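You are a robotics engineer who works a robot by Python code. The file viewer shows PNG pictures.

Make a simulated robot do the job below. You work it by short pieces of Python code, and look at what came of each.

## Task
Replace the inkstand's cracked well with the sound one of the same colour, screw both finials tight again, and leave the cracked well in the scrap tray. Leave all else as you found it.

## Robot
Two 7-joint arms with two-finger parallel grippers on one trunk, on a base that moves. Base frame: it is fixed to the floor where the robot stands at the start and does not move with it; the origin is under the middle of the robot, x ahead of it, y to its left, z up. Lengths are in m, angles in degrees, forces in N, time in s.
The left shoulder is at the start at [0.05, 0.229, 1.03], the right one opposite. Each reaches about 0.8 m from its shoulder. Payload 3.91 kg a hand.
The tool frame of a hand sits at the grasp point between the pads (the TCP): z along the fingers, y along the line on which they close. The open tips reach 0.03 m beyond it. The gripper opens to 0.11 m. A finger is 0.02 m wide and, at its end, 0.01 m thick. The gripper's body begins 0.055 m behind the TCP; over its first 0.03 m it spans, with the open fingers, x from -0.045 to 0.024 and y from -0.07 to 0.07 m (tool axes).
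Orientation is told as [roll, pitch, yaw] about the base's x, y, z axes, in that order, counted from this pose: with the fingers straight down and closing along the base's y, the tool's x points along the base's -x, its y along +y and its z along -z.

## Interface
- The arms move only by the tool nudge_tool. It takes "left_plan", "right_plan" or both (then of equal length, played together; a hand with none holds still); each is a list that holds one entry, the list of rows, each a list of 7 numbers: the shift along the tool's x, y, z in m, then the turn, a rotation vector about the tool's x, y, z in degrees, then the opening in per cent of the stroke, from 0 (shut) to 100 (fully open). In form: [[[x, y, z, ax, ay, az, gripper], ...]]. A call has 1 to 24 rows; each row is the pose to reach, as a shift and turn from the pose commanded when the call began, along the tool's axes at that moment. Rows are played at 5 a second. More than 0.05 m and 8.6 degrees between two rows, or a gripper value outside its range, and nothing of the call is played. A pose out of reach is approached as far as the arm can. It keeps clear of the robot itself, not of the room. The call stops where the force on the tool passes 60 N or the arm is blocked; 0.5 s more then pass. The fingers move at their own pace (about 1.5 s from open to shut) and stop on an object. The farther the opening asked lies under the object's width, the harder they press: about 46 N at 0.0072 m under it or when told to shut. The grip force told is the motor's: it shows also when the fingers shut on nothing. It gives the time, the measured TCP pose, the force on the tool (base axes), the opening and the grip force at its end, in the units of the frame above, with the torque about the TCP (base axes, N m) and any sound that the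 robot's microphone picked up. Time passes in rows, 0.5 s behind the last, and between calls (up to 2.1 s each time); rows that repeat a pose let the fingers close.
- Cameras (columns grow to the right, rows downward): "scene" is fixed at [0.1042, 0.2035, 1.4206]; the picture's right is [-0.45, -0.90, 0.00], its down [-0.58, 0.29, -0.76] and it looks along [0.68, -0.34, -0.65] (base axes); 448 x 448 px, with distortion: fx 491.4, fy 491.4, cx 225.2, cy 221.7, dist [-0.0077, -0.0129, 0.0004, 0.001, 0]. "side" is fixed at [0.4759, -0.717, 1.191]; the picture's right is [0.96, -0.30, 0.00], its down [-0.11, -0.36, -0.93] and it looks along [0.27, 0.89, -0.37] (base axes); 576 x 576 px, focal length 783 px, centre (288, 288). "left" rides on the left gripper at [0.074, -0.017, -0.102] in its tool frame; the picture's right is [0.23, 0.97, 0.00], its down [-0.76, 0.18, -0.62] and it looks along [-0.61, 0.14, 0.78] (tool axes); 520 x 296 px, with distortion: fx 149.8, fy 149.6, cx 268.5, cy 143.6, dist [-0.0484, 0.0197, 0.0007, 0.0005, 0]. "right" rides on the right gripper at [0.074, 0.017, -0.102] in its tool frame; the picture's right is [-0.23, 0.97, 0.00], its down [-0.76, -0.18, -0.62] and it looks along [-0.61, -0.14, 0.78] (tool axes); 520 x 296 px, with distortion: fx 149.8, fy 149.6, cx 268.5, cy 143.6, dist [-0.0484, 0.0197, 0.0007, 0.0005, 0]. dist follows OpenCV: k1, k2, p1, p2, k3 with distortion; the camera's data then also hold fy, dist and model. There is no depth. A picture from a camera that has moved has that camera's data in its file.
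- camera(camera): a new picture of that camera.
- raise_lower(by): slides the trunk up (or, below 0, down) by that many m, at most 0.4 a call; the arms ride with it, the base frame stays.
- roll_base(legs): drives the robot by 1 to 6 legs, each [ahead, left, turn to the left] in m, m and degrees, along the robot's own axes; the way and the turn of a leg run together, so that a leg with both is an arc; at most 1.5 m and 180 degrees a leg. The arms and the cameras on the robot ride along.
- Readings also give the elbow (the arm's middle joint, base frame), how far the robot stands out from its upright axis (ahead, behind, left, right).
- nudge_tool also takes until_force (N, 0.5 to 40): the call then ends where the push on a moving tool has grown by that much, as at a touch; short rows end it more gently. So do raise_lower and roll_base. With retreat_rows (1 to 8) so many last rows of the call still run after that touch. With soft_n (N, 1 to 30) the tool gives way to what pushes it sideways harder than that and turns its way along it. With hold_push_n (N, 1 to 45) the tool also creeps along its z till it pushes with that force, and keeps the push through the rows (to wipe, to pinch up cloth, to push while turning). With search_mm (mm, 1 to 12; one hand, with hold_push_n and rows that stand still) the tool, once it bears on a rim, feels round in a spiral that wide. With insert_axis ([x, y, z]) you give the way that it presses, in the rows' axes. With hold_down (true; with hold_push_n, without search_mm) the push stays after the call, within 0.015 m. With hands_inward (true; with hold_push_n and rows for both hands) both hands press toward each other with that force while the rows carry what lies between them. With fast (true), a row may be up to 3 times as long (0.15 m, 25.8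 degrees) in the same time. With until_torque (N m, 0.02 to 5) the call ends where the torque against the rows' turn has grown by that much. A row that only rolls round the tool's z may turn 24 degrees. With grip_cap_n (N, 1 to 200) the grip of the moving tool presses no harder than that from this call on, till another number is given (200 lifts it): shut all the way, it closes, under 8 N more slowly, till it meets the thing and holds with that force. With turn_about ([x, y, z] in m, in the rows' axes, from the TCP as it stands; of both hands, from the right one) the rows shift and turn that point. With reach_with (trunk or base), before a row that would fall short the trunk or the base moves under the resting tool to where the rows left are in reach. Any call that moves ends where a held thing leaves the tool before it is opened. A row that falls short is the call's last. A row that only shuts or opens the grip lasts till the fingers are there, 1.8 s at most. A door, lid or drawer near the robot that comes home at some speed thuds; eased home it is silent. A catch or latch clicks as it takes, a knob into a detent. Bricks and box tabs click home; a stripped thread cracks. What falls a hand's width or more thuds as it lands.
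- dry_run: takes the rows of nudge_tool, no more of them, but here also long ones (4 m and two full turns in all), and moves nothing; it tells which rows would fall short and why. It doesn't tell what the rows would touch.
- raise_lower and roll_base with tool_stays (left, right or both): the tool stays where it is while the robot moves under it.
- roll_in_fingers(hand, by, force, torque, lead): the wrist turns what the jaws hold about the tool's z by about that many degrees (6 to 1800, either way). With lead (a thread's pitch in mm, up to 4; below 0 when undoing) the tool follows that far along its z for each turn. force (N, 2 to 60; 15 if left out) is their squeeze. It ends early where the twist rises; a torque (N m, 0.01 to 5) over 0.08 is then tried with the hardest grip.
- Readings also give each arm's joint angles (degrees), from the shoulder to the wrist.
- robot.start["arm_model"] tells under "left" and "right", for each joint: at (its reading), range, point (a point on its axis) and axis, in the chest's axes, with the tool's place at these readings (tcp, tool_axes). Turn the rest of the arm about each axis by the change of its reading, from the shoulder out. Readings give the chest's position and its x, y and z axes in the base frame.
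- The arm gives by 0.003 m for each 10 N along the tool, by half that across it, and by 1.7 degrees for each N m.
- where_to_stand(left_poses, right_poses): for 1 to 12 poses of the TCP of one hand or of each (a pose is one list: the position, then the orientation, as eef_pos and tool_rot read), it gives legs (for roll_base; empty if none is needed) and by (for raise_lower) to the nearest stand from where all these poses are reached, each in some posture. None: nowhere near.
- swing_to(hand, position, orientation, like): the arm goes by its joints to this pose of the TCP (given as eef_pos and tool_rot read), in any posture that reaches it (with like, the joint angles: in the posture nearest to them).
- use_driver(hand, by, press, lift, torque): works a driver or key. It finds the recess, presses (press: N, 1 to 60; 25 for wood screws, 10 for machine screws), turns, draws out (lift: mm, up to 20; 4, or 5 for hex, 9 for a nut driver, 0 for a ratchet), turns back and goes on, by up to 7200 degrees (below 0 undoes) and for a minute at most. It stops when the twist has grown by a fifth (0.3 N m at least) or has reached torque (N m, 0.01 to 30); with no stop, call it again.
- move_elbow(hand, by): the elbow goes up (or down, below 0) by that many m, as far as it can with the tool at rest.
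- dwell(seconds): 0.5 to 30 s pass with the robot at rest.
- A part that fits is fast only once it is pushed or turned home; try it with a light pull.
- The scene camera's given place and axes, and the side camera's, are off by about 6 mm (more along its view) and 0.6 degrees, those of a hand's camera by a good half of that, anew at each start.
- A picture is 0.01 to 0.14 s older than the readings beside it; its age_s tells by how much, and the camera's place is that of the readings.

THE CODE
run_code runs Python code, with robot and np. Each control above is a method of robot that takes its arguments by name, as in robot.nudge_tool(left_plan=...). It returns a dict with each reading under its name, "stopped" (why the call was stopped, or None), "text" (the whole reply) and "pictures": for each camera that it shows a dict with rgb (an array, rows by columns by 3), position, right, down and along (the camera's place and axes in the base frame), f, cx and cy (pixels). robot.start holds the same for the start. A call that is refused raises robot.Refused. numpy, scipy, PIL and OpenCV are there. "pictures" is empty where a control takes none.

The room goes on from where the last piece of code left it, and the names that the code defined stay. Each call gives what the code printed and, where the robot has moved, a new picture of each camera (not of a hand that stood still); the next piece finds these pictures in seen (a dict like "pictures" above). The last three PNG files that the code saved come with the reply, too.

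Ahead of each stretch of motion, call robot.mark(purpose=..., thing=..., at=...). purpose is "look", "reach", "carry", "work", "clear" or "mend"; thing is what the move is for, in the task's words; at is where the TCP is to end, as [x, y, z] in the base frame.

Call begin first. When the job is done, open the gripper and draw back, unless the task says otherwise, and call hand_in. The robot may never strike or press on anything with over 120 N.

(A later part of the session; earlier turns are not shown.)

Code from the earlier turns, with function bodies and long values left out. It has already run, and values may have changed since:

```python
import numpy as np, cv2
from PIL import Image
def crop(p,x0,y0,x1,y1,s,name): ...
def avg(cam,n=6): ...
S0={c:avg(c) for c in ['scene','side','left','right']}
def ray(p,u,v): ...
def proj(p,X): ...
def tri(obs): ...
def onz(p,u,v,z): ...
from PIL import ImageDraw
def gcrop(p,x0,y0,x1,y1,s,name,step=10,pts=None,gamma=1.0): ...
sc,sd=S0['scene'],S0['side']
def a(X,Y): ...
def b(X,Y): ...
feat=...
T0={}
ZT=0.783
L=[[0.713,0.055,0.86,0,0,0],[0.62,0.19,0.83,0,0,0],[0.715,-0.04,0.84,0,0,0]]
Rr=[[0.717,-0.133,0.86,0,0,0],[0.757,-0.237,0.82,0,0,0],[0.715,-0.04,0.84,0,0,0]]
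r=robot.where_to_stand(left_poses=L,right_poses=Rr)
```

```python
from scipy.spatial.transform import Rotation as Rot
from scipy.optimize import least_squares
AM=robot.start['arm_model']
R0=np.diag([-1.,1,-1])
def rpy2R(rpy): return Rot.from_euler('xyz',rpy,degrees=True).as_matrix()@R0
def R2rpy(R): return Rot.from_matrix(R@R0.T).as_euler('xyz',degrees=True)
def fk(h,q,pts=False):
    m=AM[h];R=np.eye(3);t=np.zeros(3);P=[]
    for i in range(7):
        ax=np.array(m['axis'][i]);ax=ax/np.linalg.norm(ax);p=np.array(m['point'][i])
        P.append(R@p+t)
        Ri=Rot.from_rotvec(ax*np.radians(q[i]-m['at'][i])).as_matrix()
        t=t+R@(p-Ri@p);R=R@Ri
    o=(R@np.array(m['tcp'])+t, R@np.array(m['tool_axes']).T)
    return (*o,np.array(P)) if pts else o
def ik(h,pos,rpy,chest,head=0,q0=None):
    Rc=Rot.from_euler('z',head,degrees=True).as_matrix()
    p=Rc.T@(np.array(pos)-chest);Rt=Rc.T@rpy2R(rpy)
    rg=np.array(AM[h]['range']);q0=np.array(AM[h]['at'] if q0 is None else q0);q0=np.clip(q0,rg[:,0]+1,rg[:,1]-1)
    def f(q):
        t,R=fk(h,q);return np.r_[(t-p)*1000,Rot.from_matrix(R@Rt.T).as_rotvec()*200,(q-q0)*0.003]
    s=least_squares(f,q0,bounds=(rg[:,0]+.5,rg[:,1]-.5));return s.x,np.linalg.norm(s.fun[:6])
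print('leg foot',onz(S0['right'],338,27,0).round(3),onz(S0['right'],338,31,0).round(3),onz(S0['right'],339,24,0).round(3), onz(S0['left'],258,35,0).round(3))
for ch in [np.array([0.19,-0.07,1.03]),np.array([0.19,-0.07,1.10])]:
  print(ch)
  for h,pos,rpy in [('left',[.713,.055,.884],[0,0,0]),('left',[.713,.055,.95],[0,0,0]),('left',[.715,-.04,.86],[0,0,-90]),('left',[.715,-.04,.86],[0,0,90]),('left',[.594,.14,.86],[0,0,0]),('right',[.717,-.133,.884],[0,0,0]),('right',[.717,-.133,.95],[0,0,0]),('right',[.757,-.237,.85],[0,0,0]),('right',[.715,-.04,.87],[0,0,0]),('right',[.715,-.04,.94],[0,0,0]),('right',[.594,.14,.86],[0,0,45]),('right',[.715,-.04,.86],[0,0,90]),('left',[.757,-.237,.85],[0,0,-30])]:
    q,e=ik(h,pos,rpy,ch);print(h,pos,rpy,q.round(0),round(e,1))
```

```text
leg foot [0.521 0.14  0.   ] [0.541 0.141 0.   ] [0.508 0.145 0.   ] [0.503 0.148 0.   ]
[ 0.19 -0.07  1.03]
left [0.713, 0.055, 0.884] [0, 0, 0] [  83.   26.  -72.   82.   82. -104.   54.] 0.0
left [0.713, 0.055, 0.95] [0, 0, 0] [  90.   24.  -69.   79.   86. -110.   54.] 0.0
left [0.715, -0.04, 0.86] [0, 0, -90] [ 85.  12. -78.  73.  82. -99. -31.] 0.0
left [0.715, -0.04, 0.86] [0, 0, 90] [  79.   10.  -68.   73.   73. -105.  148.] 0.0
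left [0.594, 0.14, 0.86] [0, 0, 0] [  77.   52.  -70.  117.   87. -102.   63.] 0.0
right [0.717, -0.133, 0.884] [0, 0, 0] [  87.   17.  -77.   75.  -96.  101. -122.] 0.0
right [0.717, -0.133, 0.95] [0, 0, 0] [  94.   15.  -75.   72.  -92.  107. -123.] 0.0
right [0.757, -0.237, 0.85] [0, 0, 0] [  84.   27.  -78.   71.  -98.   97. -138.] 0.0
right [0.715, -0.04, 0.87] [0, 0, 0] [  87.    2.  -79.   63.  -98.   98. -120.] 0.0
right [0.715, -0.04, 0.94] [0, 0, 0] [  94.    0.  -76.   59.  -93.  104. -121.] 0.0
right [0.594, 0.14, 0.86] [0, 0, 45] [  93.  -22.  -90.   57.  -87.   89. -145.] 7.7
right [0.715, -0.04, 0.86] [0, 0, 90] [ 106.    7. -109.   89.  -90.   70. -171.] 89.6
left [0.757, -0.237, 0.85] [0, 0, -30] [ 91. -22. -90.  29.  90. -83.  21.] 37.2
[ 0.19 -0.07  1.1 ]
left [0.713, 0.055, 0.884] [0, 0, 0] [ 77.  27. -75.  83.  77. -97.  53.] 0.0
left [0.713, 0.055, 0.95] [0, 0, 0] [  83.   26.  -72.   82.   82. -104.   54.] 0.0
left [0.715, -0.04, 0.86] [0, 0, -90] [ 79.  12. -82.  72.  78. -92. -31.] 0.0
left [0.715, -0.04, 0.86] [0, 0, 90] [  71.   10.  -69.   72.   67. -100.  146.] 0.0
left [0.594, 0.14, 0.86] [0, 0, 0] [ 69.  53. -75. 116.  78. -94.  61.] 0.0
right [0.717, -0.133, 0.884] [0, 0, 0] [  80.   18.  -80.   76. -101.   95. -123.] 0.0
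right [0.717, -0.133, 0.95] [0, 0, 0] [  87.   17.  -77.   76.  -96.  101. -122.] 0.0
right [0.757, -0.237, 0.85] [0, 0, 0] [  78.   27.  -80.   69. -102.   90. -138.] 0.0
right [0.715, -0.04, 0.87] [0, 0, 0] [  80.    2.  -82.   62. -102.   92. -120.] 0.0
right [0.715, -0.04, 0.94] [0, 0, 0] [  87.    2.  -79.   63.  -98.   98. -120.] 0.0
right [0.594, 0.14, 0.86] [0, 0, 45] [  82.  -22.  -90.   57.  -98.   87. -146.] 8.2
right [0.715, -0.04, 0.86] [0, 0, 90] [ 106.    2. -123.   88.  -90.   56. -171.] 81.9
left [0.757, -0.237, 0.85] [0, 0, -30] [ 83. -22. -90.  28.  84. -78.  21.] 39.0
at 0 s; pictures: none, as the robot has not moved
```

```python
import itertools,time
def margin(h,q):
    rg=np.array(AM[h]['range']);return np.minimum(q-rg[:,0],rg[:,1]-q).min()
tasks=[('left',[.713,.055,.884],0),('left',[.715,-.04,.86],-90),('left',[.715,-.04,.92],-90),('right',[.717,-.133,.884],0),('right',[.757,-.237,.85],0),('right',[.715,-.04,.87],0),('right',[.715,-.04,.94],0),('right',[.594,.13,.85],40),('right',[.594,.13,.92],40)]
for bx,by,hd in [(0.19,-0.07,10),(0.19,-0.07,20),(0.22,-0.12,20),(0.25,-0.17,24),(0.22,-0.15,24),(0.20,-0.12,24),(0.25,-0.2,28)]:
    ch=np.array([bx,by,1.03]);Rc=Rot.from_euler('z',hd,degrees=True).as_matrix()
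    leg=Rc.T@(np.array([.495,.135,0])-[bx,by,0]);st=Rc.T@(np.array([.64,-.313,0])-[bx,by,0])
    print((bx,by,hd),'leg',leg[:2].round(2),'stool',st[:2].round(2))
    for h,pos,yw in tasks:
        q,e=ik(h,pos,[0,0,yw],ch,hd);print('   ',h,pos,q.round(0),round(e,1),round(margin(h,q)))
```

```text
(0.19, -0.07, 10) leg [0.34 0.15] stool [ 0.4  -0.32]
    left [0.713, 0.055, 0.884] [  86.   10.  -74.   68.   80. -102.   46.] 0.0 13
    left [0.715, -0.04, 0.86] [ 87.  -4. -79.  57.  81. -97. -40.] 0.0 18
    left [0.715, -0.04, 0.92] [  92.   -5.  -76.   55.   84. -103.  -40.] 0.0 12
    right [0.717, -0.133, 0.884] [  85.   33.  -75.   88.  -94.  102. -116.] 0.0 13
    right [0.757, -0.237, 0.85] [  82.   44.  -76.   84.  -97.   98. -132.] 0.0 17
    right [0.715, -0.04, 0.87] [  85.   17.  -77.   77.  -97.  100. -111.] 0.0 15
    right [0.715, -0.04, 0.94] [  93.   16.  -75.   74.  -92.  106. -112.] 0.0 9
    right [0.594, 0.13, 0.85] [  85.   -9.  -82.   70.  -98.   97. -132.] 0.0 14
    right [0.594, 0.13, 0.92] [  93.  -10.  -77.   68.  -92.  102. -132.] 0.0 13
(0.19, -0.07, 20) leg [0.36 0.09] stool [ 0.34 -0.38]
    left [0.713, 0.055, 0.884] [  88.   -6.  -76.   52.   80. -100.   37.] 0.0 15
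    left [0.715, -0.04, 0.86] [ 88. -22. -80.  36.  80. -95. -52.] 0.0 1
    left [0.715, -0.04, 0.92] [100. -22. -90.  35.  98. -95. -53.] 2.2 1
    right [0.717, -0.133, 0.884] [  84.   49.  -74.   99.  -92.  102. -110.] 0.0 13
    right [0.757, -0.237, 0.85] [  81.   62.  -76.   95.  -94.   96. -128.] 0.0 19
    right [0.715, -0.04, 0.87] [  84.   33.  -75.   90.  -96.  101. -105.] 0.0 14
    right [0.715, -0.04, 0.94] [  91.   32.  -73.   87.  -90.  107. -105.] 0.0 8
    right [0.594, 0.13, 0.85] [  84.    5.  -80.   82.  -98.   98. -124.] 0.0 17
    right [0.594, 0.13, 0.92] [  91.    4.  -76.   80.  -91.  104. -124.] 0.0 11
(0.22, -0.12, 20) leg [0.35 0.15] stool [ 0.33 -0.33]
    left [0.713, 0.055, 0.884] [  86.    6.  -75.   68.   81. -102.   40.] 0.0 13
    left [0.715, -0.04, 0.86] [ 86.  -7. -80.  60.  82. -97. -44.] 0.0 16
    left [0.715, -0.04, 0.92] [  92.   -8.  -76.   58.   84. -103.  -44.] 0.0 12
    right [0.717, -0.133, 0.884] [  84.   42.  -74.  101.  -92.  102. -101.] 0.0 13
    right [0.757, -0.237, 0.85] [  80.   57.  -76.  101.  -94.   97. -118.] 0.0 18
    right [0.715, -0.04, 0.87] [ 84.  26. -76.  89. -96. 101. -98.] 0.0 14
    right [0.715, -0.04, 0.94] [ 92.  24. -74.  86. -90. 107. -98.] 0.0 8
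    right [0.594, 0.13, 0.85] [  85.   -5.  -81.   74.  -98.   97. -122.] 0.0 18
    right [0.594, 0.13, 0.92] [  92.   -6.  -77.   71.  -92.  103. -122.] 0.0 12
(0.25, -0.17, 24) leg [0.35 0.18] stool [ 0.3  -0.29]
    left [0.713, 0.055, 0.884] [  85.   10.  -75.   74.   81. -103.   38.] 0.0 12
    left [0.715, -0.04, 0.86] [ 86.  -1. -80.  70.  82. -98. -44.] 0.0 17
    left [0.715, -0.04, 0.92] [  91.   -2.  -75.   68.   85. -104.  -44.] 0.0 11
    right [0.717, -0.133, 0.884] [ 84.  40. -74. 106. -91. 102. -91.] 0.0 13
    right [0.757, -0.237, 0.85] [  80.   58.  -76.  109.  -93.   97. -106.] 0.0 18
    right [0.715, -0.04, 0.87] [ 84.  23. -76.  91. -96. 101. -90.] 0.0 14
    right [0.715, -0.04, 0.94] [ 92.  22. -74.  88. -89. 107. -90.] 0.0 8
    right [0.594, 0.13, 0.85] [  85.  -11.  -81.   67.  -98.   97. -119.] 0.0 12
    right [0.594, 0.13, 0.92] [  93.  -12.  -77.   65.  -93.  102. -119.] 0.0 11
(0.22, -0.15, 24) leg [0.37 0.15] stool [ 0.32 -0.32]
    left [0.713, 0.055, 0.884] [  87.    3.  -75.   62.   80. -101.   34.] 0.0 14
    left [0.715, -0.04, 0.86] [ 87.  -9. -80.  57.  81. -97. -49.] 0.0 14
    left [0.715, -0.04, 0.92] [  92.  -10.  -76.   54.   84. -102.  -50.] 0.0 13
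    right [0.717, -0.133, 0.884] [ 84.  43. -74. 102. -92. 102. -98.] 0.0 13
    right [0.757, -0.237, 0.85] [  80.   59.  -76.  103.  -94.   97. -113.] 0.0 18
    right [0.715, -0.04, 0.87] [ 84.  26. -76.  88. -96. 101. -95.] 0.0 14
    right [0.715, -0.04, 0.94] [ 92.  25. -74.  85. -90. 107. -95.] 0.0 8
    right [0.594, 0.13, 0.85] [  85.   -6.  -81.   69.  -98.   97. -122.] 0.0 17
    right [0.594, 0.13, 0.92] [  92.   -7.  -77.   67.  -93.  102. -122.] 0.0 13
(0.2, -0.12, 24) leg [0.37 0.11] stool [ 0.32 -0.36]
    left [0.713, 0.055, 0.884] [  88.   -5.  -76.   53.   80. -100.   32.] 0.0 15
    left [0.715, -0.04, 0.86] [ 88. -18. -80.  43.  81. -96. -54.] 0.0 5
    left [0.715, -0.04, 0.92] [  94.  -20.  -76.   40.   83. -101.  -55.] 0.0 3
    right [0.717, -0.133, 0.884] [  84.   47.  -74.  101.  -92.  102. -103.] 0.0 13
    right [0.757, -0.237, 0.85] [  80.   62.  -76.  100.  -93.   96. -120.] 0.0 19
    right [0.715, -0.04, 0.87] [ 84.  31. -76.  89. -96. 101. -99.] 0.0 14
    right [0.715, -0.04, 0.94] [ 91.  30. -74.  86. -90. 107. -99.] 0.0 8
    right [0.594, 0.13, 0.85] [  84.    0.  -80.   75.  -98.   98. -122.] 0.0 17
    right [0.594, 0.13, 0.92] [  92.   -1.  -77.   73.  -92.  103. -122.] 0.0 12
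(0.25, -0.2, 28) leg [0.37 0.18] stool [ 0.29 -0.28]
    left [0.713, 0.055, 0.884] [  86.    7.  -75.   68.   81. -102.   31.] 0.0 13
    left [0.715, -0.04, 0.86] [ 86.  -3. -80.  66.  82. -98. -50.] 0.0 17
    left [0.715, -0.04, 0.92] [  91.   -4.  -76.   64.   85. -103.  -50.] 0.0 12
    right [0.717, -0.133, 0.884] [ 84.  40. -74. 105. -91. 102. -88.] 0.0 13
    right [0.757, -0.237, 0.85] [  80.   59.  -76.  110.  -93.   97. -102.] 0.0 18
    right [0.715, -0.04, 0.87] [ 84.  23. -76.  89. -96. 101. -88.] 0.0 14
    right [0.715, -0.04, 0.94] [ 92.  22. -74.  86. -89. 107. -87.] 0.0 8
    right [0.594, 0.13, 0.85] [  85.  -11.  -81.   62.  -99.   96. -120.] 0.0 12
    right [0.594, 0.13, 0.92] [  93.  -12.  -78.   59.  -93.  102. -120.] 0.0 11
at 0 s; pictures: none, as the robot has not moved
```

```python
robot.mark(purpose='reach',thing='inkstand',at=[0.76,-0.245,1.0])
r=robot.roll_base(legs=[[0.198,-0.102,13]])
print(r['text'])
LAST=r
```

```text
clock: 1.9
left_eef_pos: [0.6683, 0.2543, 0.9902]
left_tool_rot: [0.0, -0.1, 13.1]
left_force: [-0.3, -0.4, 0.0]
left_torque: [0.0, 0.02, 0.0]
left_grip_width: 0.1099
left_finger_force: 0.1
left_joint angles: [93.4, 34.8, -66.8, 78.2, 87.5, -115.2, 43.4]
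left_elbow: [0.425, 0.3721, 1.0527]
right_eef_pos: [0.7613, -0.2336, 1.004]
right_tool_rot: [0.0, 0.1, 12.9]
right_force: [-0.3, -0.6, 0.4]
right_torque: [0.01, 0.02, 0.03]
right_grip_width: 0.11
right_finger_force: 0.1
right_joint angles: [97.0, 44.5, -70.2, 82.2, -88.1, 115.2, -141.0]
right_elbow: [0.5785, -0.4351, 1.0671]
trunk travel left (down, up): [-0.25, 0.253]
robot x, y, heading: [0.2079, -0.081, 13.2]
stands out: [0.574, 0.295, 0.463, 0.503]
chest position: [0.2043, -0.0779, 1.0295]
chest axes: [[0.9741, 0.2261, -0.0002], [-0.2261, 0.9741, 0.0001], [0.0002, -0.0001, 1.0]]
at 2 s; pictures: scene, right, left, side
```

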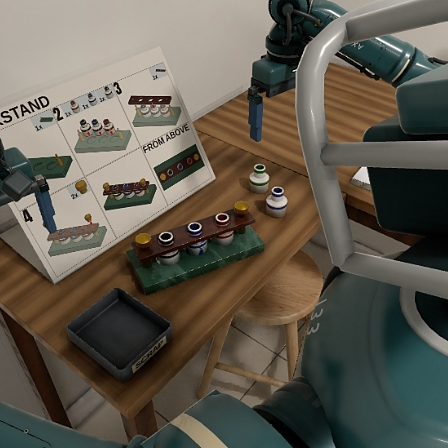

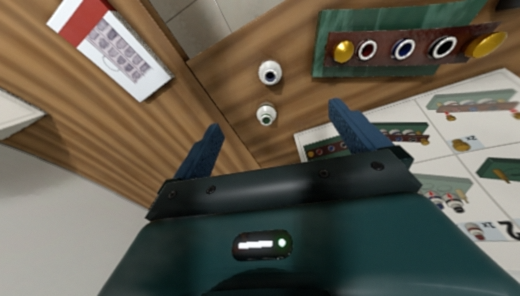

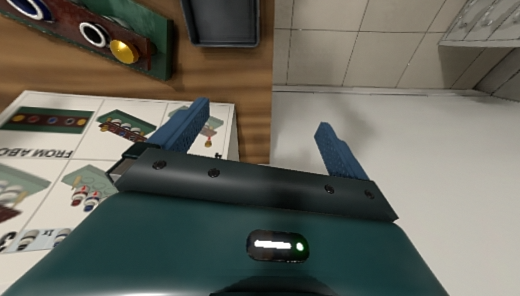

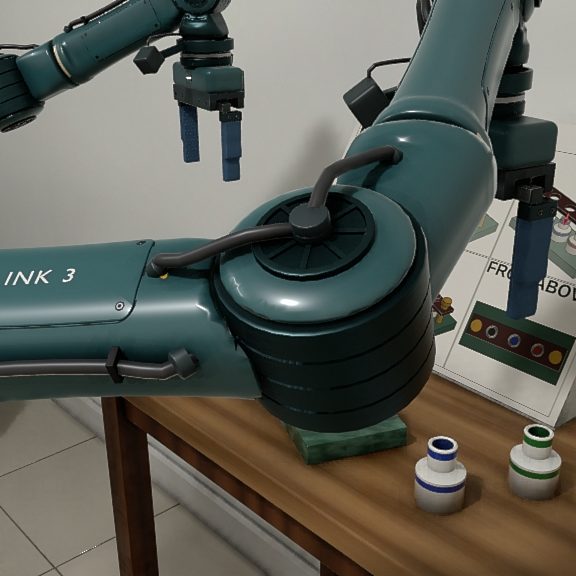

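```python
S1={c:avg(c,5) for c in ['scene','side','left','right']}
R1=LAST; 
def pose(r,h): return np.array(r[h+'_eef_pos'],float),rpy2R(r[h+'_tool_rot'])
def camtool(p,r,h):
    t,R=pose(r,h);return R.T@(p['position']-t),R.T@np.stack([p['right'],p['down'],p['along']],1)
for S,rr in [(S0,robot.start),(S1,R1)]:
    for h in ['left','right']:
        c,A=camtool(S[h],rr,h);print(h,c.round(4),A.T.round(4).tolist())
print(R1['left_eef_pos'],R1['left_tool_rot'],R1['left_joint angles'])
r=robot.camera(camera='left');print(r['text'],r.keys())
pts=np.array([T0[k] for k in T0])
gcrop(S1['right'],245,0,520,135,4.5,'a.png',pts=proj(S1['right'],pts),gamma=.8)
gcrop(S1['left'],0,0,270,140,4.5,'b.png',pts=proj(S1['left'],pts),gamma=.8)
```

```text
left [ 0.0742 -0.0179 -0.1008] [[0.2271, 0.9738, 0.0005], [-0.7626, 0.1782, -0.6218], [-0.6056, 0.1409, 0.7832]]
right [ 0.0758  0.0167 -0.1003] [[-0.2299, 0.9732, -0.0005], [-0.7603, -0.1799, -0.6242], [-0.6077, -0.1431, 0.7812]]
left [ 0.0723 -0.0149 -0.1021] [[0.2279, 0.9737, 0.0017], [-0.7634, 0.1799, -0.6204], [-0.6042, 0.1401, 0.7844]]
right [ 0.0753  0.017  -0.1004] [[-0.2251, 0.9743, -0.0004], [-0.7611, -0.1761, -0.6242], [-0.6083, -0.1402, 0.7812]]
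[0.6683, 0.2543, 0.9902] [0.0, -0.1, 13.1] [93.4, 34.8, -66.8, 78.2, 87.5, -115.2, 43.4]
taken dict_keys(['stopped', 'text', 'taken', 'pictures'])
at 2 s; pictures: a.png, b.png
```

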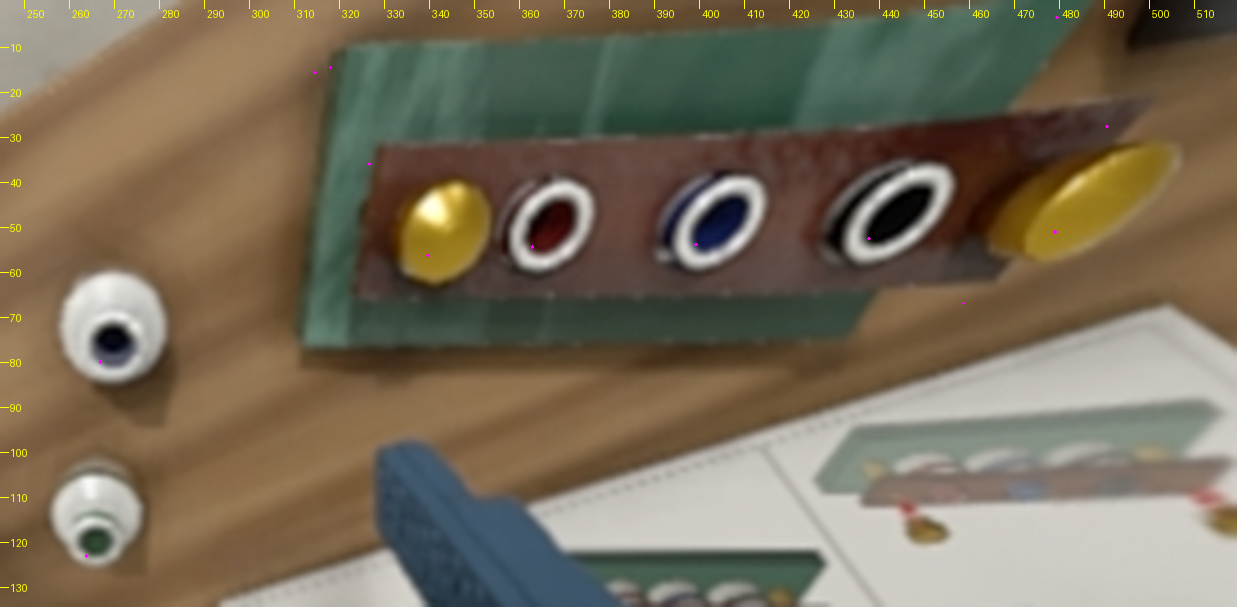

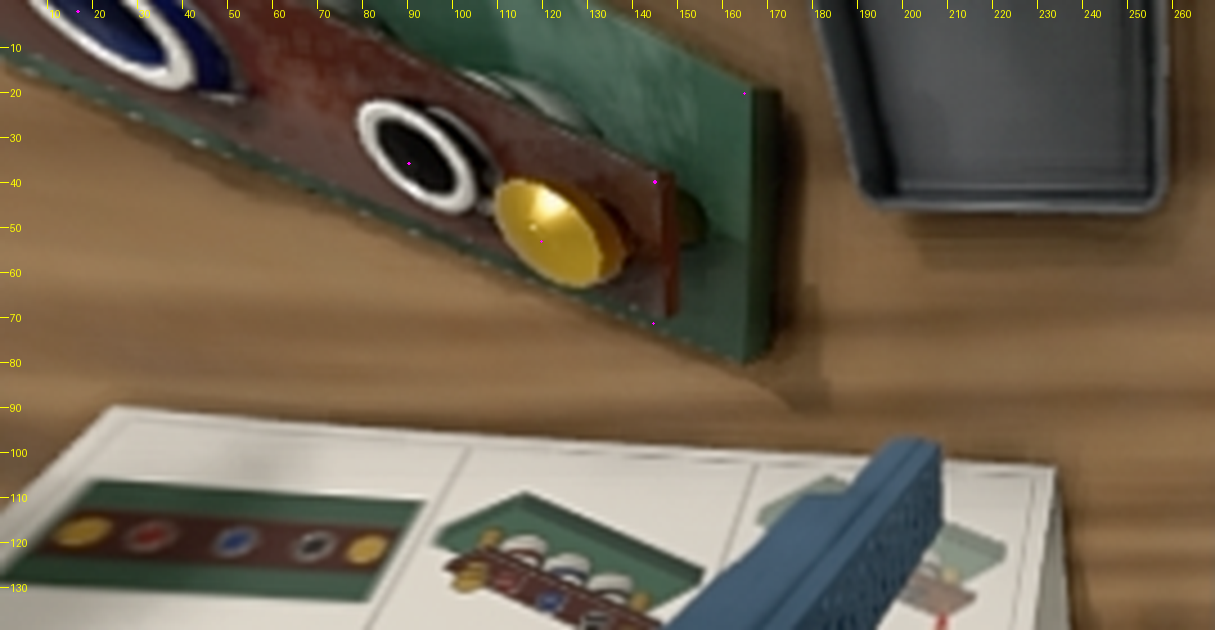

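```python
from scipy.ndimage import map_coordinates
for S in (S0,S1):
    l,rr=S['left'],S['right'];A=np.stack([l['right'],l['down'],l['along']],1)
    print(A.T@(rr['position']-l['position']),np.linalg.norm(rr['position']-l['position']))
def rays(p,uv):
    K=np.array([[p['f'],0,p['cx']],[0,p.get('fy',p['f']),p['cy']],[0,0,1.]])
    d=np.array(p.get('dist',np.zeros(5)),float)
    xy=cv2.undistortPointsIter(np.array(uv,float).reshape(-1,1,2),K,d,None,None,(3,100,1e-9))[:,0]
    r=xy[:,:1]*np.array(p['right'])+xy[:,1:]*np.array(p['down'])+np.array(p['along'])
    return r/np.linalg.norm(r,axis=1,keepdims=True)
def samp(img,uv): return map_coordinates(img,[uv[:,1],uv[:,0]],order=3,mode='nearest')
def ringfit(p,uv0,z,r0=0.0097,w=0.004,it=4):
    g=p['rgb'].astype(float).min(2);c=onz(p,*uv0,z);th=np.linspace(0,2*np.pi,48,endpoint=False)
    H,W=g.shape
    for k in range(it):
        rs=np.linspace(r0-w,r0+w,41)
        P=c+rs[None,:,None]*np.stack([np.cos(th),np.sin(th),0*th],1)[:,None,:]
        uv=proj(p,P.reshape(-1,3));v=samp(g,uv).reshape(len(th),-1)
        ok=((uv[:,0]>0)&(uv[:,0]<W-1)&(uv[:,1]>0)&(uv[:,1]<H-1)).reshape(len(th),-1).all(1)
        wv=np.clip(v-(v.max(1,keepdims=True)*0.7+v.min(1,keepdims=True)*.3),0,None)
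        rr=(wv*rs).sum(1)/np.maximum(wv.sum(1),1e-9)
        A=np.stack([np.cos(th),np.sin(th),np.ones_like(th)],1)[ok]
        s=least_squares(lambda x:(A@x-rr[ok])*1000,[0,0,r0],loss='soft_l1',f_scale=.3,x_scale=1e-3).x
        c=c+[s[0],s[1],0];r0=s[2]
    return proj(p,c)[0],r0,float(np.std(A@s-rr[ok]))
def cr(x0,y0,s,X,Y): return (x0+X/s-.5,y0+Y/s-.5)
OBS=[]  # (camname, picture, feature, uv, sigma)
init=[('scene',S0,'black',a(275,489)),('scene',S0,'blue',a(449,429)),('scene',S0,'red',a(613,374)),
('side',S0,'black',b(403,235)),('side',S0,'blue',b(508,360)),
('left',S0,'red',cr(0,20,4,418,485)),('right',S0,'black',cr(260,20,2*2,637,497)),
('right',S1,'red',cr(245,0,4.5,551,225)),('right',S1,'blue',cr(245,0,4.5,720,222)),('right',S1,'black',cr(245,0,4.5,899,212)),
('left',S1,'black',cr(0,0,4.5,416,157))]
for cam,S,f,uv in init:
    u,r0,e=ringfit(S[cam],uv,0.852);print(cam,f,np.round(uv,1),u.round(2),round(r0,4),round(e,5));OBS.append((cam,S[cam],f,u,.25))
gcrop(S0['left'],20,95,200,180,6.5,'a.png',gamma=.8)
gcrop(S0['right'],320,90,470,165,7.5,'b.png',gamma=.8)
```

```text
[-0.4456212  -0.0919129  -0.08820803] 0.46349491906600226
[-0.44682971 -0.09307725 -0.08833631] 0.46487134779420425
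scene black [165.3 236. ] [165.48 236.06] 0.0106 0.00018
scene blue [194.3 226. ] [194.24 226.32] 0.0106 0.00016
scene red [221.7 216.8] [221.78 217.  ] 0.0105 0.00021
side black [296.7 313.7] [296.56 313.72] 0.0103 0.00027
side blue [314.2 334.5] [313.89 334.33] 0.0103 0.00022
left red [104.  140.8] [103.69 141.49] 0.0103 0.00021
right black [418.8 143.8] [419.03 144.93] 0.0105 0.00063
right red [366.9  49.5] [367.1   49.87] 0.0104 0.0001
right blue [404.5  48.8] [404.47  49.17] 0.0104 0.0001
right black [444.3  46.6] [443.99  47.38] 0.0104 0.00013
left black [91.9 34.4] [92.14 34.45] 0.0105 0.00014
at 2 s; pictures: a.png, b.png
```

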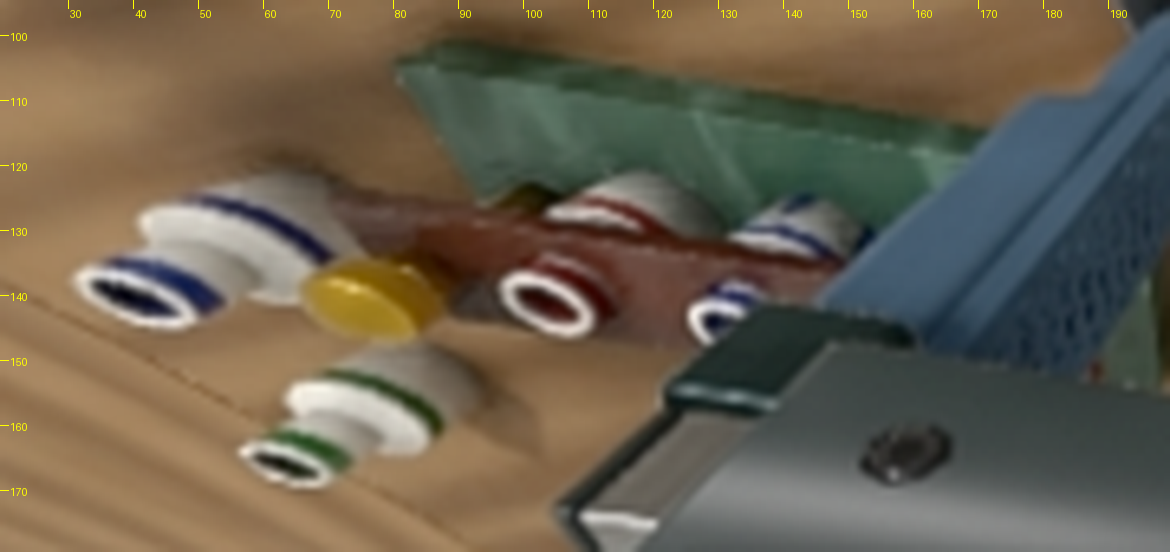

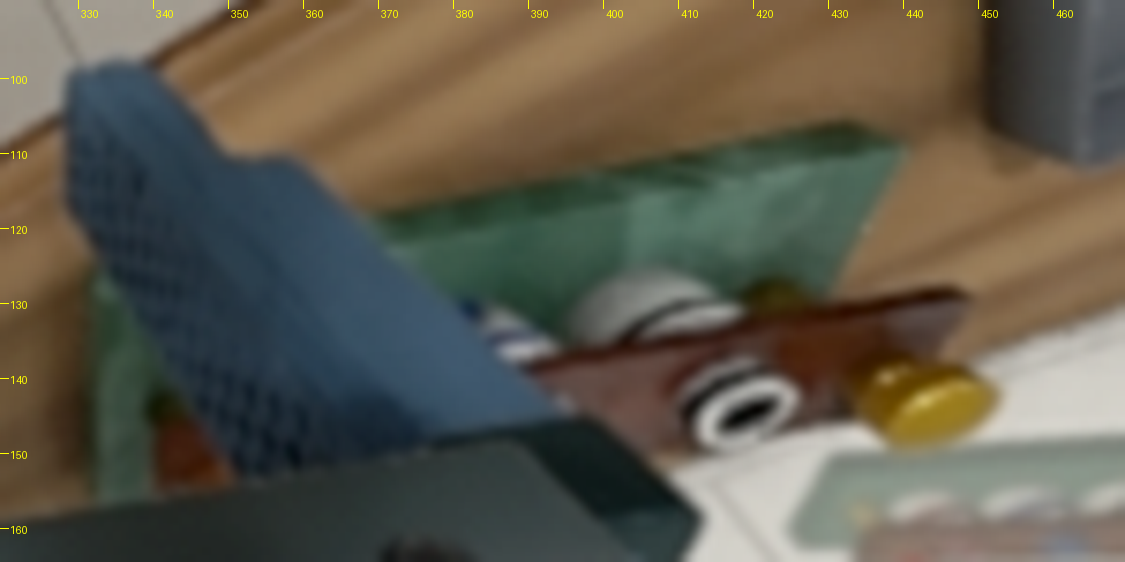

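```python
def l0(X,Y): return cr(20,95,6.5,X,Y)
def r0_(X,Y): return cr(320,90,7.5,X,Y)
def r1(X,Y): return cr(245,0,4.5,X,Y)
def l1(X,Y): return cr(0,0,4.5,X,Y)
def s2(X,Y): return cr(400,410,6,X,Y)
OBS=[o for o in OBS if not (o[0]=='right' and o[1] is S0['right'])]
more=[('right',S0,'black',r0_(745,411),.4),('side',S0,'red',b(626,497),.5),
('scene',S0,'spB',a(946,211),.3),('side',S0,'spB',s2(257,206),.3),('left',S0,'spB',l0(137,296),.4),('right',S1,'spB',r1(113,341),.3),
('scene',S0,'spG',a(838,73),.3),('side',S0,'spG',s2(834,131),.3),('left',S0,'spG',l0(287,464),.4),('right',S1,'spG',r1(95,541),.3),
('scene',S0,'baseFL',a(155,801),.6),('side',S0,'baseFL',b(56,385),.6),('right',S0,'baseFL',r0_(910,146),.6),('left',S1,'baseFL',l1(751,88),.6),
('scene',S0,'baseFR',a(866,530),.6),('side',S0,'baseFR',b(465,1027),.5),('left',S0,'baseFR',l0(394,66),.6),('right',S1,'baseFR',r1(346,45),.6),
('side',S0,'baseBR',b(1062,910),.6),('right',S1,'baseBR',r1(303,347),.6),
('scene',S0,'baseBL',a(36,577),.6),('left',S1,'baseBL',l1(746,363),.7),
('scene',S0,'yokeFL',a(120,632),.7),('side',S0,'yokeFL',b(194,186),.6),('left',S1,'yokeFL',l1(660,172),.7),('right',S1,'yokeFL',r1(1160,95),1),
('scene',S0,'yokeFR',a(811,390),.7),('side',S0,'yokeFR',b(622,740),.6),('right',S1,'yokeFR',r1(379,145),.6),
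('side',S0,'yokeBR',b(897,692),.6),('right',S1,'yokeBR',r1(353,298),.6),
('scene',S0,'yokeBL',a(68,524),.7),('side',S0,'yokeBL',b(420,154),.6),('left',S1,'yokeBL',l1(661,318),.8),
('scene',S0,'finL',a(139,497),.7),('side',S0,'finL',b(333,90),.7),('left',S1,'finL',l1(549,232),.7),('right',S1,'finL',r1(1105,203),1.2),
('scene',S0,'finR',a(728,298),.7),('side',S0,'finR',b(724,532),.7),('right',S1,'finR',r1(447,232),.7),('left',S0,'finR',l0(357,307),1),
]
for cam,S,f,uv,s in more: OBS.append((cam,S[cam],f,np.array(uv),s))
def adj(p,d,n=None):
    A=np.stack([p['right'],p['down'],p['along']],1);U,_,Vt=np.linalg.svd(A);A=U@Vt
    q=dict(p);q['position']=np.array(p['position'])+A@d[:3];B=A@Rot.from_rotvec(d[3:6]).as_matrix()
    if n is not None: q['position']=q['position']+n[:3];B=Rot.from_rotvec(n[3:]).as_matrix()@B
    q['right'],q['down'],q['along']=B.T;return q
CAMS=['scene','side','left','right']
def BA(OBS,extra=None,verbose=True,X0=None):
    feats=sorted({o[2] for o in OBS});pics=[]
    for o in OBS:
        if o[0] in('left','right') and not any(o[1] is p for p in pics): pics.append(o[1])
    pi=[next((i for i,p in enumerate(pics) if p is o[1]),-1) for o in OBS]
    F0=np.array([(X0[f] if X0 and f in X0 else tri([(o[1],*o[3]) for o in OBS if o[2]==f])[0]) for f in feats])
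    sig=np.array([[.004,.004,.007,.007,.007,.007]]*2+[[.002,.002,.003,.004,.004,.004]]*2);sn=np.array([.0006]*3+[.001]*3)
    n1=24;n2=n1+6*len(pics)
    def un(x): return x[:n1].reshape(4,6)*sig,x[n1:n2].reshape(-1,6)*sn,F0+x[n2:].reshape(-1,3)*1e-3
    groups={}
    for j,(o,i) in enumerate(zip(OBS,pi)): groups.setdefault((o[0],id(o[1]),i),[]).append(j)
    def f(x):
        D,N,F=un(x);out=np.zeros((len(OBS),2))
        for (cam,_,i),js in groups.items():
            q=adj(OBS[js[0]][1],D[CAMS.index(cam)],N[i] if i>=0 else None)
            out[js]=(proj(q,F[[feats.index(OBS[j][2]) for j in js]])-np.array([OBS[j][3] for j in js]))/np.array([[OBS[j][4]] for j in js])
        ex=extra(dict(zip(CAMS,D)),dict(zip(feats,F))) if extra else []
        return np.r_[out.ravel(),x[:n2],ex]
    s=least_squares(f,np.zeros(n2+3*len(feats)),loss='soft_l1',f_scale=2)
    D,N,F=un(s.x);C=np.linalg.inv(s.jac.T@s.jac);sd_=np.sqrt(np.diag(C))
    if verbose:
        for c,d in zip(CAMS,D): print(c,(d[:3]*1000).round(1),np.degrees(d[3:]).round(2))
        for k,(ff,X) in enumerate(zip(feats,F)): print(ff,X.round(4),sd_[n2+3*k:n2+3*k+3].round(1))
        res=s.fun[:2*len(OBS)].reshape(-1,2);print('rms',np.sqrt((res**2).mean()).round(2))
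        for o,e in zip(OBS,res):
            if np.abs(e).max()>2.5: print('out',o[0],o[2],e.round(1))
        print('noise',(N[:,:3]*1000).round(1).tolist())
    return dict(zip(CAMS,D)),dict(zip(feats,F))
def ex1(D,F):
    e=[]
    for g,s in [(['black','blue','red'],.0002),(['finL','finR'],.0003),(['spB','spG'],.0002),(['baseFL','baseFR','baseBR','baseBL'],.0003),(['yokeFL','yokeFR','yokeBR','yokeBL'],.0003)]:
        z=np.array([F[k][2] for k in g]);e+=list((z-z.mean())/s)
    return e
D,F=BA(OBS,ex1)
```

```text
scene [-1.2 -0.8 -1.9] [-0.48  0.02  0.2 ]
side [-1.4  1.3 -3.4] [ 0.09 -0.15  0.2 ]
left [ 2.2 -0.2  0.3] [-0.01  0.01  0.06]
right [-0.7  1.   1.3] [-0.23 -0.1  -0.15]
baseBL [0.758  0.0824 0.7991] [2.3 1.9 2.4]
baseBR [ 0.7631 -0.1512  0.7991] [2.1 2.  2.4]
baseFL [0.6588 0.0798 0.7991] [1.9 1.8 2.4]
baseFR [ 0.6645 -0.1535  0.799 ] [1.8 1.8 2.4]
black [0.7097 0.0189 0.8496] [1.8 1.7 2.2]
blue [ 0.7108 -0.0358  0.8495] [1.8 1.7 2.2]
finL [0.7085 0.0591 0.8629] [1.9 1.8 2.2]
finR [ 0.7129 -0.1303  0.8629] [1.9 1.8 2.2]
red [ 0.712  -0.0906  0.8495] [1.8 1.7 2.2]
spB [ 0.7541 -0.2338  0.8333] [2.  1.9 2.3]
spG [ 0.8399 -0.2414  0.8334] [2.3 2.  2.4]
yokeBL [0.7315 0.0752 0.84  ] [2.  1.8 2.3]
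yokeBR [ 0.7356 -0.147   0.84  ] [2.  1.9 2.3]
yokeFL [0.6857 0.0752 0.8398] [1.9 1.8 2.3]
yokeFR [ 0.6909 -0.1479  0.8399] [1.9 1.8 2.3]
rms 0.52
noise [[0.1, 0.1, 0.1], [-0.2, -0.0, -0.2], [-0.2, 0.0, -0.1], [0.3, -0.1, 0.2]]
at 2 s; pictures: none, as the robot has not moved
```

```python
from scipy.interpolate import PchipInterpolator
MNT={'left':np.array([.074,-.017,-.102]),'right':np.array([.074,.017,-.102])}
CMD={};GR={'left':100.,'right':100.};LOG=[]
def sync(r,h):
    t,R=pose(r,h);CMD[h]=(t,R)
for h in ['left','right']: sync(R1,h)
def path(h,wps,n=None,v=0.036,w=7.5,ease=True):
    """wps: list of (pos, yaw or rpy or None, grip or None) -> poses per row"""
    t0,Rs=CMD[h];P=[t0];V=[np.zeros(3)];G=[GR[h]]
    for p,o,g in wps:
        P.append(np.array(p,float))
        if o is None: V.append(V[-1])
        else:
            R=o if np.ndim(o)==2 else rpy2R([0,0,o] if np.isscalar(o) else o)
            V.append(Rot.from_matrix(Rs.T@R).as_rotvec(degrees=True))
        G.append(G[-1] if g is None else g)
    P=np.array(P);V=np.array(V);G=np.array(G)
    L=np.maximum(np.maximum(np.linalg.norm(np.diff(P,axis=0),axis=1)/v,np.linalg.norm(np.diff(V,axis=0),axis=1)/w),np.maximum(np.abs(np.diff(G))/20,1e-3))
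    s=np.r_[0,np.cumsum(L)];I=PchipInterpolator(s,np.c_[P,V,G])
    def mk(n):
        u=np.arange(1,n+1)/n
        if ease: u=0.55*u+0.45*(3*u*u-2*u**3)
        return I(u*s[-1])
    if n is None:
        n=max(1,int(np.ceil(s[-1])))
        while True:
            X=np.vstack([np.r_[P[0],V[0],G[0]],mk(n)]);d=np.diff(X,axis=0)
            if np.linalg.norm(d[:,:3],axis=1).max()<min(.049,v*1.3) and np.linalg.norm(d[:,3:6],axis=1).max()<8.5: break
            n+=1
    X=mk(n)
    return [[*(Rs.T@(x[:3]-t0)),*x[3:6],float(np.clip(x[6],0,100))] for x in X]
def show(r,hs=('left','right')):
    print('stopped:',r['stopped'],'clock',r['clock'])
    for h in hs: print(h,r[h+'_eef_pos'],r[h+'_tool_rot'],'F',r[h+'_force'],'T',r[h+'_torque'],'w',r[h+'_grip_width'],r[h+'_finger_force'],'q',r[h+'_joint angles'])
    for l in r['text'].split('\n'):
        if not any(l.startswith(k) for k in ['clock','left_','right_','trunk t','robot x','stands','chest a']): print('  |',l)
def play(rows,**kw):
    global LAST
    r=robot.nudge_tool(**{h+'_plan':[[list(map(float,x)) for x in rw]] for h,rw in rows.items()},**kw)
    LAST=r
    for h,rw in rows.items():
        t0,Rs=CMD[h];x=np.array(rw[-1]);GR[h]=x[6]
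        tc,Rc=t0+Rs@x[:3],Rs@Rot.from_rotvec(x[3:6],degrees=True).as_matrix()
        tm,Rm=pose(r,h)
        if r['stopped'] or np.linalg.norm(tc-tm)>0.004 or any(k in kw for k in('hold_push_n','soft_n')): sync(r,h);print('resync',h,((tm-tc)*1000).round(1))
        else: CMD[h]=(tc,Rc);print('dev',h,((tm-tc)*1000).round(1))
    LOG.append(r);show(r,list(rows));return r
def go(left=None,right=None,v=0.036,hold=0,**kw):
    W={h:w for h,w in (('left',left),('right',right)) if w}
    n=max(len(path(h,w,v=v)) for h,w in W.items())
    rows={h:path(h,w,n=n,v=v) for h,w in W.items()}
    for h in rows: rows[h]+= [rows[h][-1]]*hold
    return play(rows,**kw)
tg=[*F['finR'][:2],0.910]
robot.mark(purpose='reach',thing='right finial',at=tg)
r=go(right=[([0.722,-0.15,0.945],2,55),(tg,0,36)])
S2={c:avg(c,5) for c in ['scene','side','right']};R2=r
```

```text
dev right [-0.5 -0.9 -2.4]
stopped: None clock 3.4
right [0.7124, -0.1312, 0.9076] [0.0, 0.3, 0.2] F [-0.3, 0.2, 0.6] T [-0.01, 0.0, 0.03] w 0.04 0.1 q [96.4, 38.2, -86.3, 95.0, -84.1, 97.3, -109.8]
  | right joints allow a turn about the tool's z of: [280.0, -60.0]
  | chest position: [0.2065, -0.0776, 1.0295]
at 3 s; pictures: scene, right, side
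```

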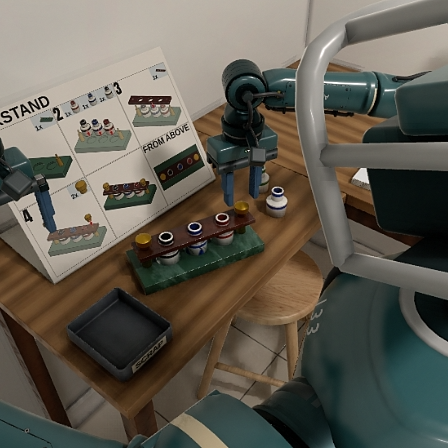

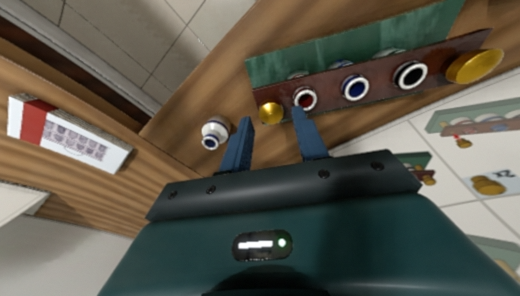

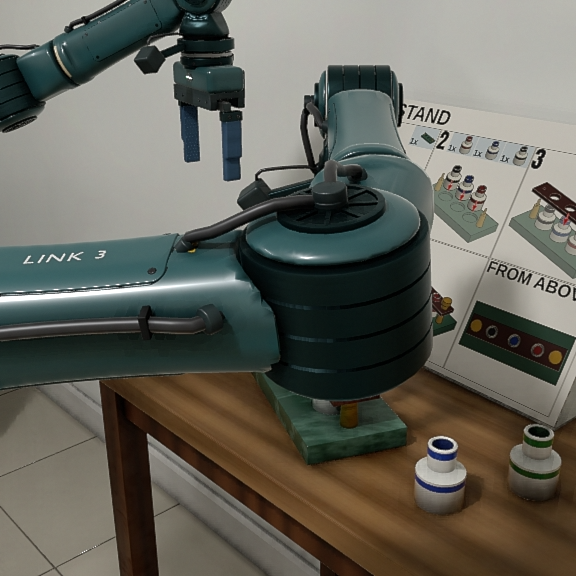

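```python
def toolcam(h,d=None,p=None):
    """hand camera in the tool frame"""
    sg=1 if h=='left' else -1
    A=np.array([[sg*.2274,.9738,0],[-.7617,sg*.1779,-.6230],[-.6067,sg*.1417,.7822]])
    q=dict(p if p is not None else S0[h]);q['position']=MNT[h].copy();q['right'],q['down'],q['along']=A
    return adj(q,np.zeros(6) if d is None else d)
def fingerpts(w,zs=(0.03,)):
    return np.array([[x,s*(w/2+t),z] for s in(-1,1) for t in(0,.01) for x in(-.01,.01) for z in zs])
q=adj(S2['right'],D['right']);tc=toolcam('right',D['right'])
pts=np.vstack([proj(q,np.array(list(F.values()))),proj(tc,fingerpts(0.04,(0.03,0.0)))])
gcrop(S2['right'],195,50,345,180,7.5,'a.png',pts=pts,gamma=.7)
t,R=pose(R2,'right')
gcrop(S2['scene'],205,160,285,230,12,'b.png',pts=proj(adj(sc,D['scene']),np.vstack([t+fingerpts(.04)@R.T,F['finR']])),gamma=.7)
gcrop(S2['right'],330,0,520,130,6,'c.png',pts=pts,gamma=.7)
print(camtool(S2['right'],R2,'right')[0])
```

```text
[ 0.07406577  0.0180568  -0.10071357]
at 3 s; pictures: a.png, b.png, c.png
```

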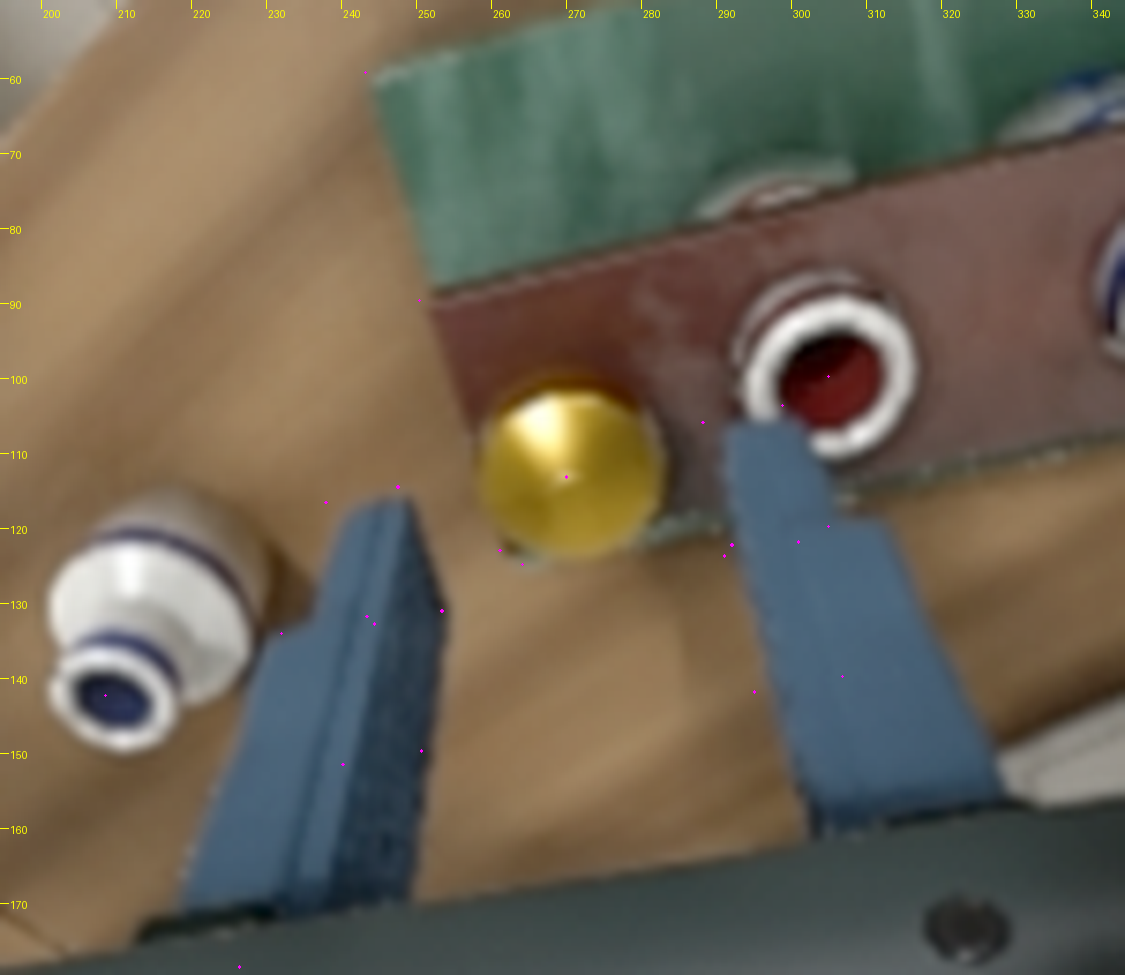

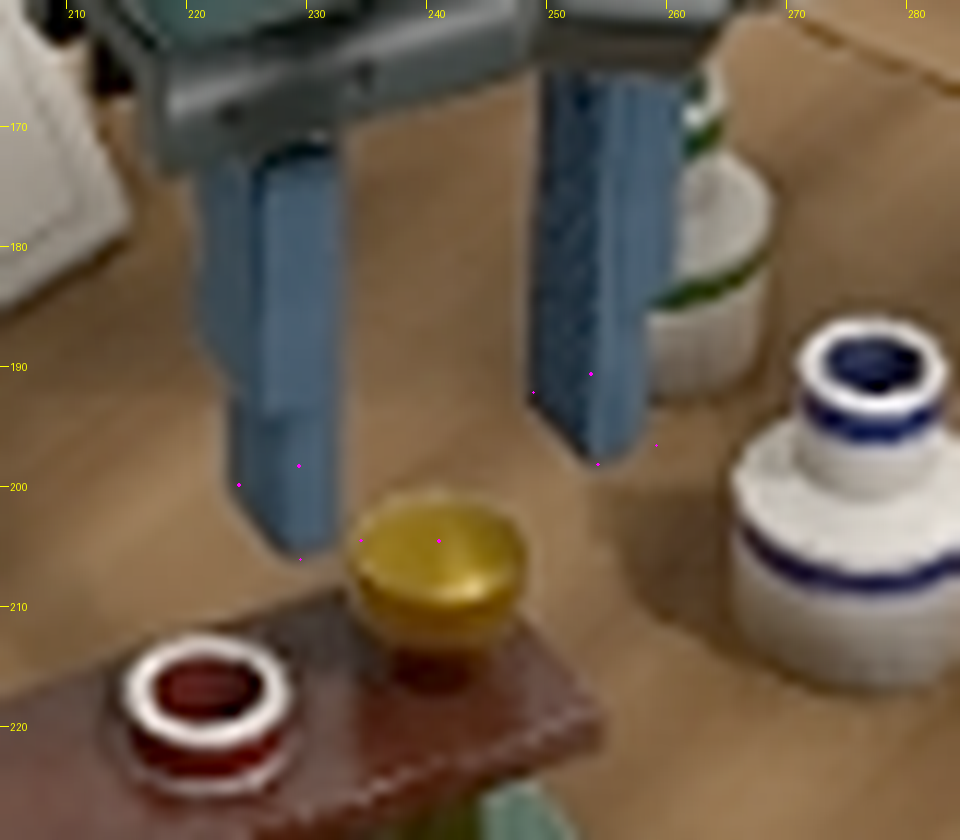

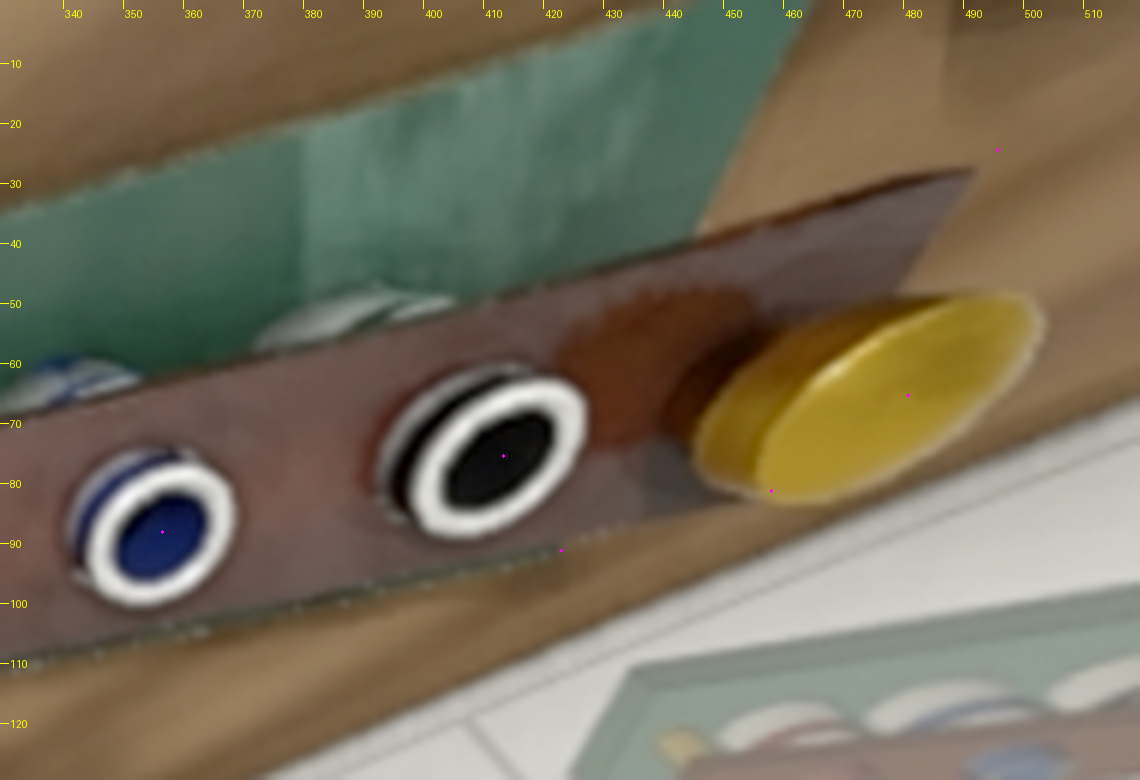

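```python
from scipy.spatial import ConvexHull
def fbox(w,s,t=.009,rho=0.,z0=-0.04):
    ys=sorted([s*(w/2+rho),s*(w/2+t-rho)])
    return np.array([-.01+rho,ys[0],z0]),np.array([.01-rho,ys[1],.03-rho])
def raybox(o,d,lo,hi):
    c=(lo+hi)/2;m=(c-o)@d.T if o.ndim==1 else ((c-o)*d).sum(1)
    A_,B_=m-.08,m+.08
    def sdf(tt):
        P=o+d*tt[:,None];q=np.maximum(lo-P,P-hi)
        return np.linalg.norm(np.maximum(q,0),axis=1)+np.minimum(q.max(1),0),P
    for i in range(42):
        m1=A_+(B_-A_)*.382;m2=A_+(B_-A_)*.618;k=sdf(m1)[0]<sdf(m2)[0]
        B_=np.where(k,m2,B_);A_=np.where(k,A_,m1)
    return sdf((A_+B_)/2)
def intool(q,t,R):
    o=dict(q);o['position']=R.T@(q['position']-t)
    for k in('right','down','along'): o[k]=R.T@q[k]
    return o
def fedges(q,w,sr=3.0,zin=-0.005):
    """q camera in tool frame"""
    im=q['rgb'].astype(float);g=im[...,2]-im[...,0];out=[]
    for s in(-1,1):
        lo,hi=fbox(w,s);C=np.array(list(itertools.product(*zip(lo,hi))));uv=proj(q,C);hv=ConvexHull(uv).vertices;cen=uv.mean(0)
        for i,j in zip(hv,np.roll(hv,-1)):
            L=np.linalg.norm(uv[i]-uv[j])
            for f in (np.arange(int(L/1.2))+.5)/max(int(L/1.2),1):
                X=C[i]+(C[j]-C[i])*f
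                inner=abs(abs(X[1])-w/2)<1e-5
                if X[2]<(zin if inner else .014) or min(f,1-f)*L<1.5: continue
                u=proj(q,X)[0];tn=(uv[j]-uv[i])/L;n=np.array([tn[1],-tn[0]]);n*=np.sign(n@(u-cen))
                ss=np.linspace(-sr-1,sr+1,41);U=u+ss[:,None]*n
                if U.min()<1 or U[:,0].max()>g.shape[1]-2 or U[:,1].max()>g.shape[0]-2: continue
                col=np.stack([samp(im[...,c],U) for c in range(3)],1);v=col[:,2]-col[:,0]
                if v[:8].max()<12 or v[:12].max()-v[-8:].mean()<22 or v[-8:].mean()>6: continue
                gr=np.linalg.norm(np.gradient(col,axis=0),axis=1)*(np.gradient(v)<0);k=gr[3:-3].argmax()+3
                wv=np.clip(gr-gr[k]*.6,0,None)*(np.abs(np.arange(41)-k)<7)
                out.append((s,*(u+n*(wv@ss/wv.sum()))))
    return np.array(out)
FE=[]  # (cam, picture, hand, pose or None, w, edges)
ims=[]
for h,S,w in [('right',S1,.11),('right',S2,.04),('left',S1,.11)]:
    tc=toolcam(h,D[h],S[h]);e=fedges(tc,w);FE.append((h,S[h],h,None,w,e));ims.append(gcrop(S[h],160,85,380,175,5,None,pts=e[:,1:],gamma=.7))
im=Image.new('RGB',(1100,1350));[im.paste(x,(0,450*i)) for i,x in enumerate(ims)];im.save('a.png')
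ims=[]
for cam,S,rr,h,w in [('scene',S2,R2,'right',.04),('scene',S1,R1,'right',.11),('scene',S1,R1,'left',.11),('scene',S0,robot.start,'left',.11),('scene',S0,robot.start,'right',.11),('side',S0,robot.start,'right',.11),('side',S1,R1,'right',.11),('side',S1,R1,'left',.11)]:
    t,R=pose(rr,h);q=intool(adj(S[cam],D[cam]),t,R);e=fedges(q,w,sr=2.5 if cam=='scene' else 5,zin=-.02);print(cam,h,len(e))
    if len(e)<8: continue
    FE.append((cam,S[cam],h,(t,R),w,e));c=e[:,1:].mean(0).astype(int);ims.append(gcrop(S[cam],c[0]-50,c[1]-50,c[0]+50,c[1]+50,3.5,None,pts=e[:,1:],gamma=.7))
im=Image.new('RGB',(1400,700));[im.paste(x,(350*(i%4),350*(i//4))) for i,x in enumerate(ims)];im.save('b.png')
```

```text
scene right 56
scene right 32
scene left 38
scene left 51
scene right 77
side right 137
side right 86
side left 101
at 3 s; pictures: a.png, b.png
```

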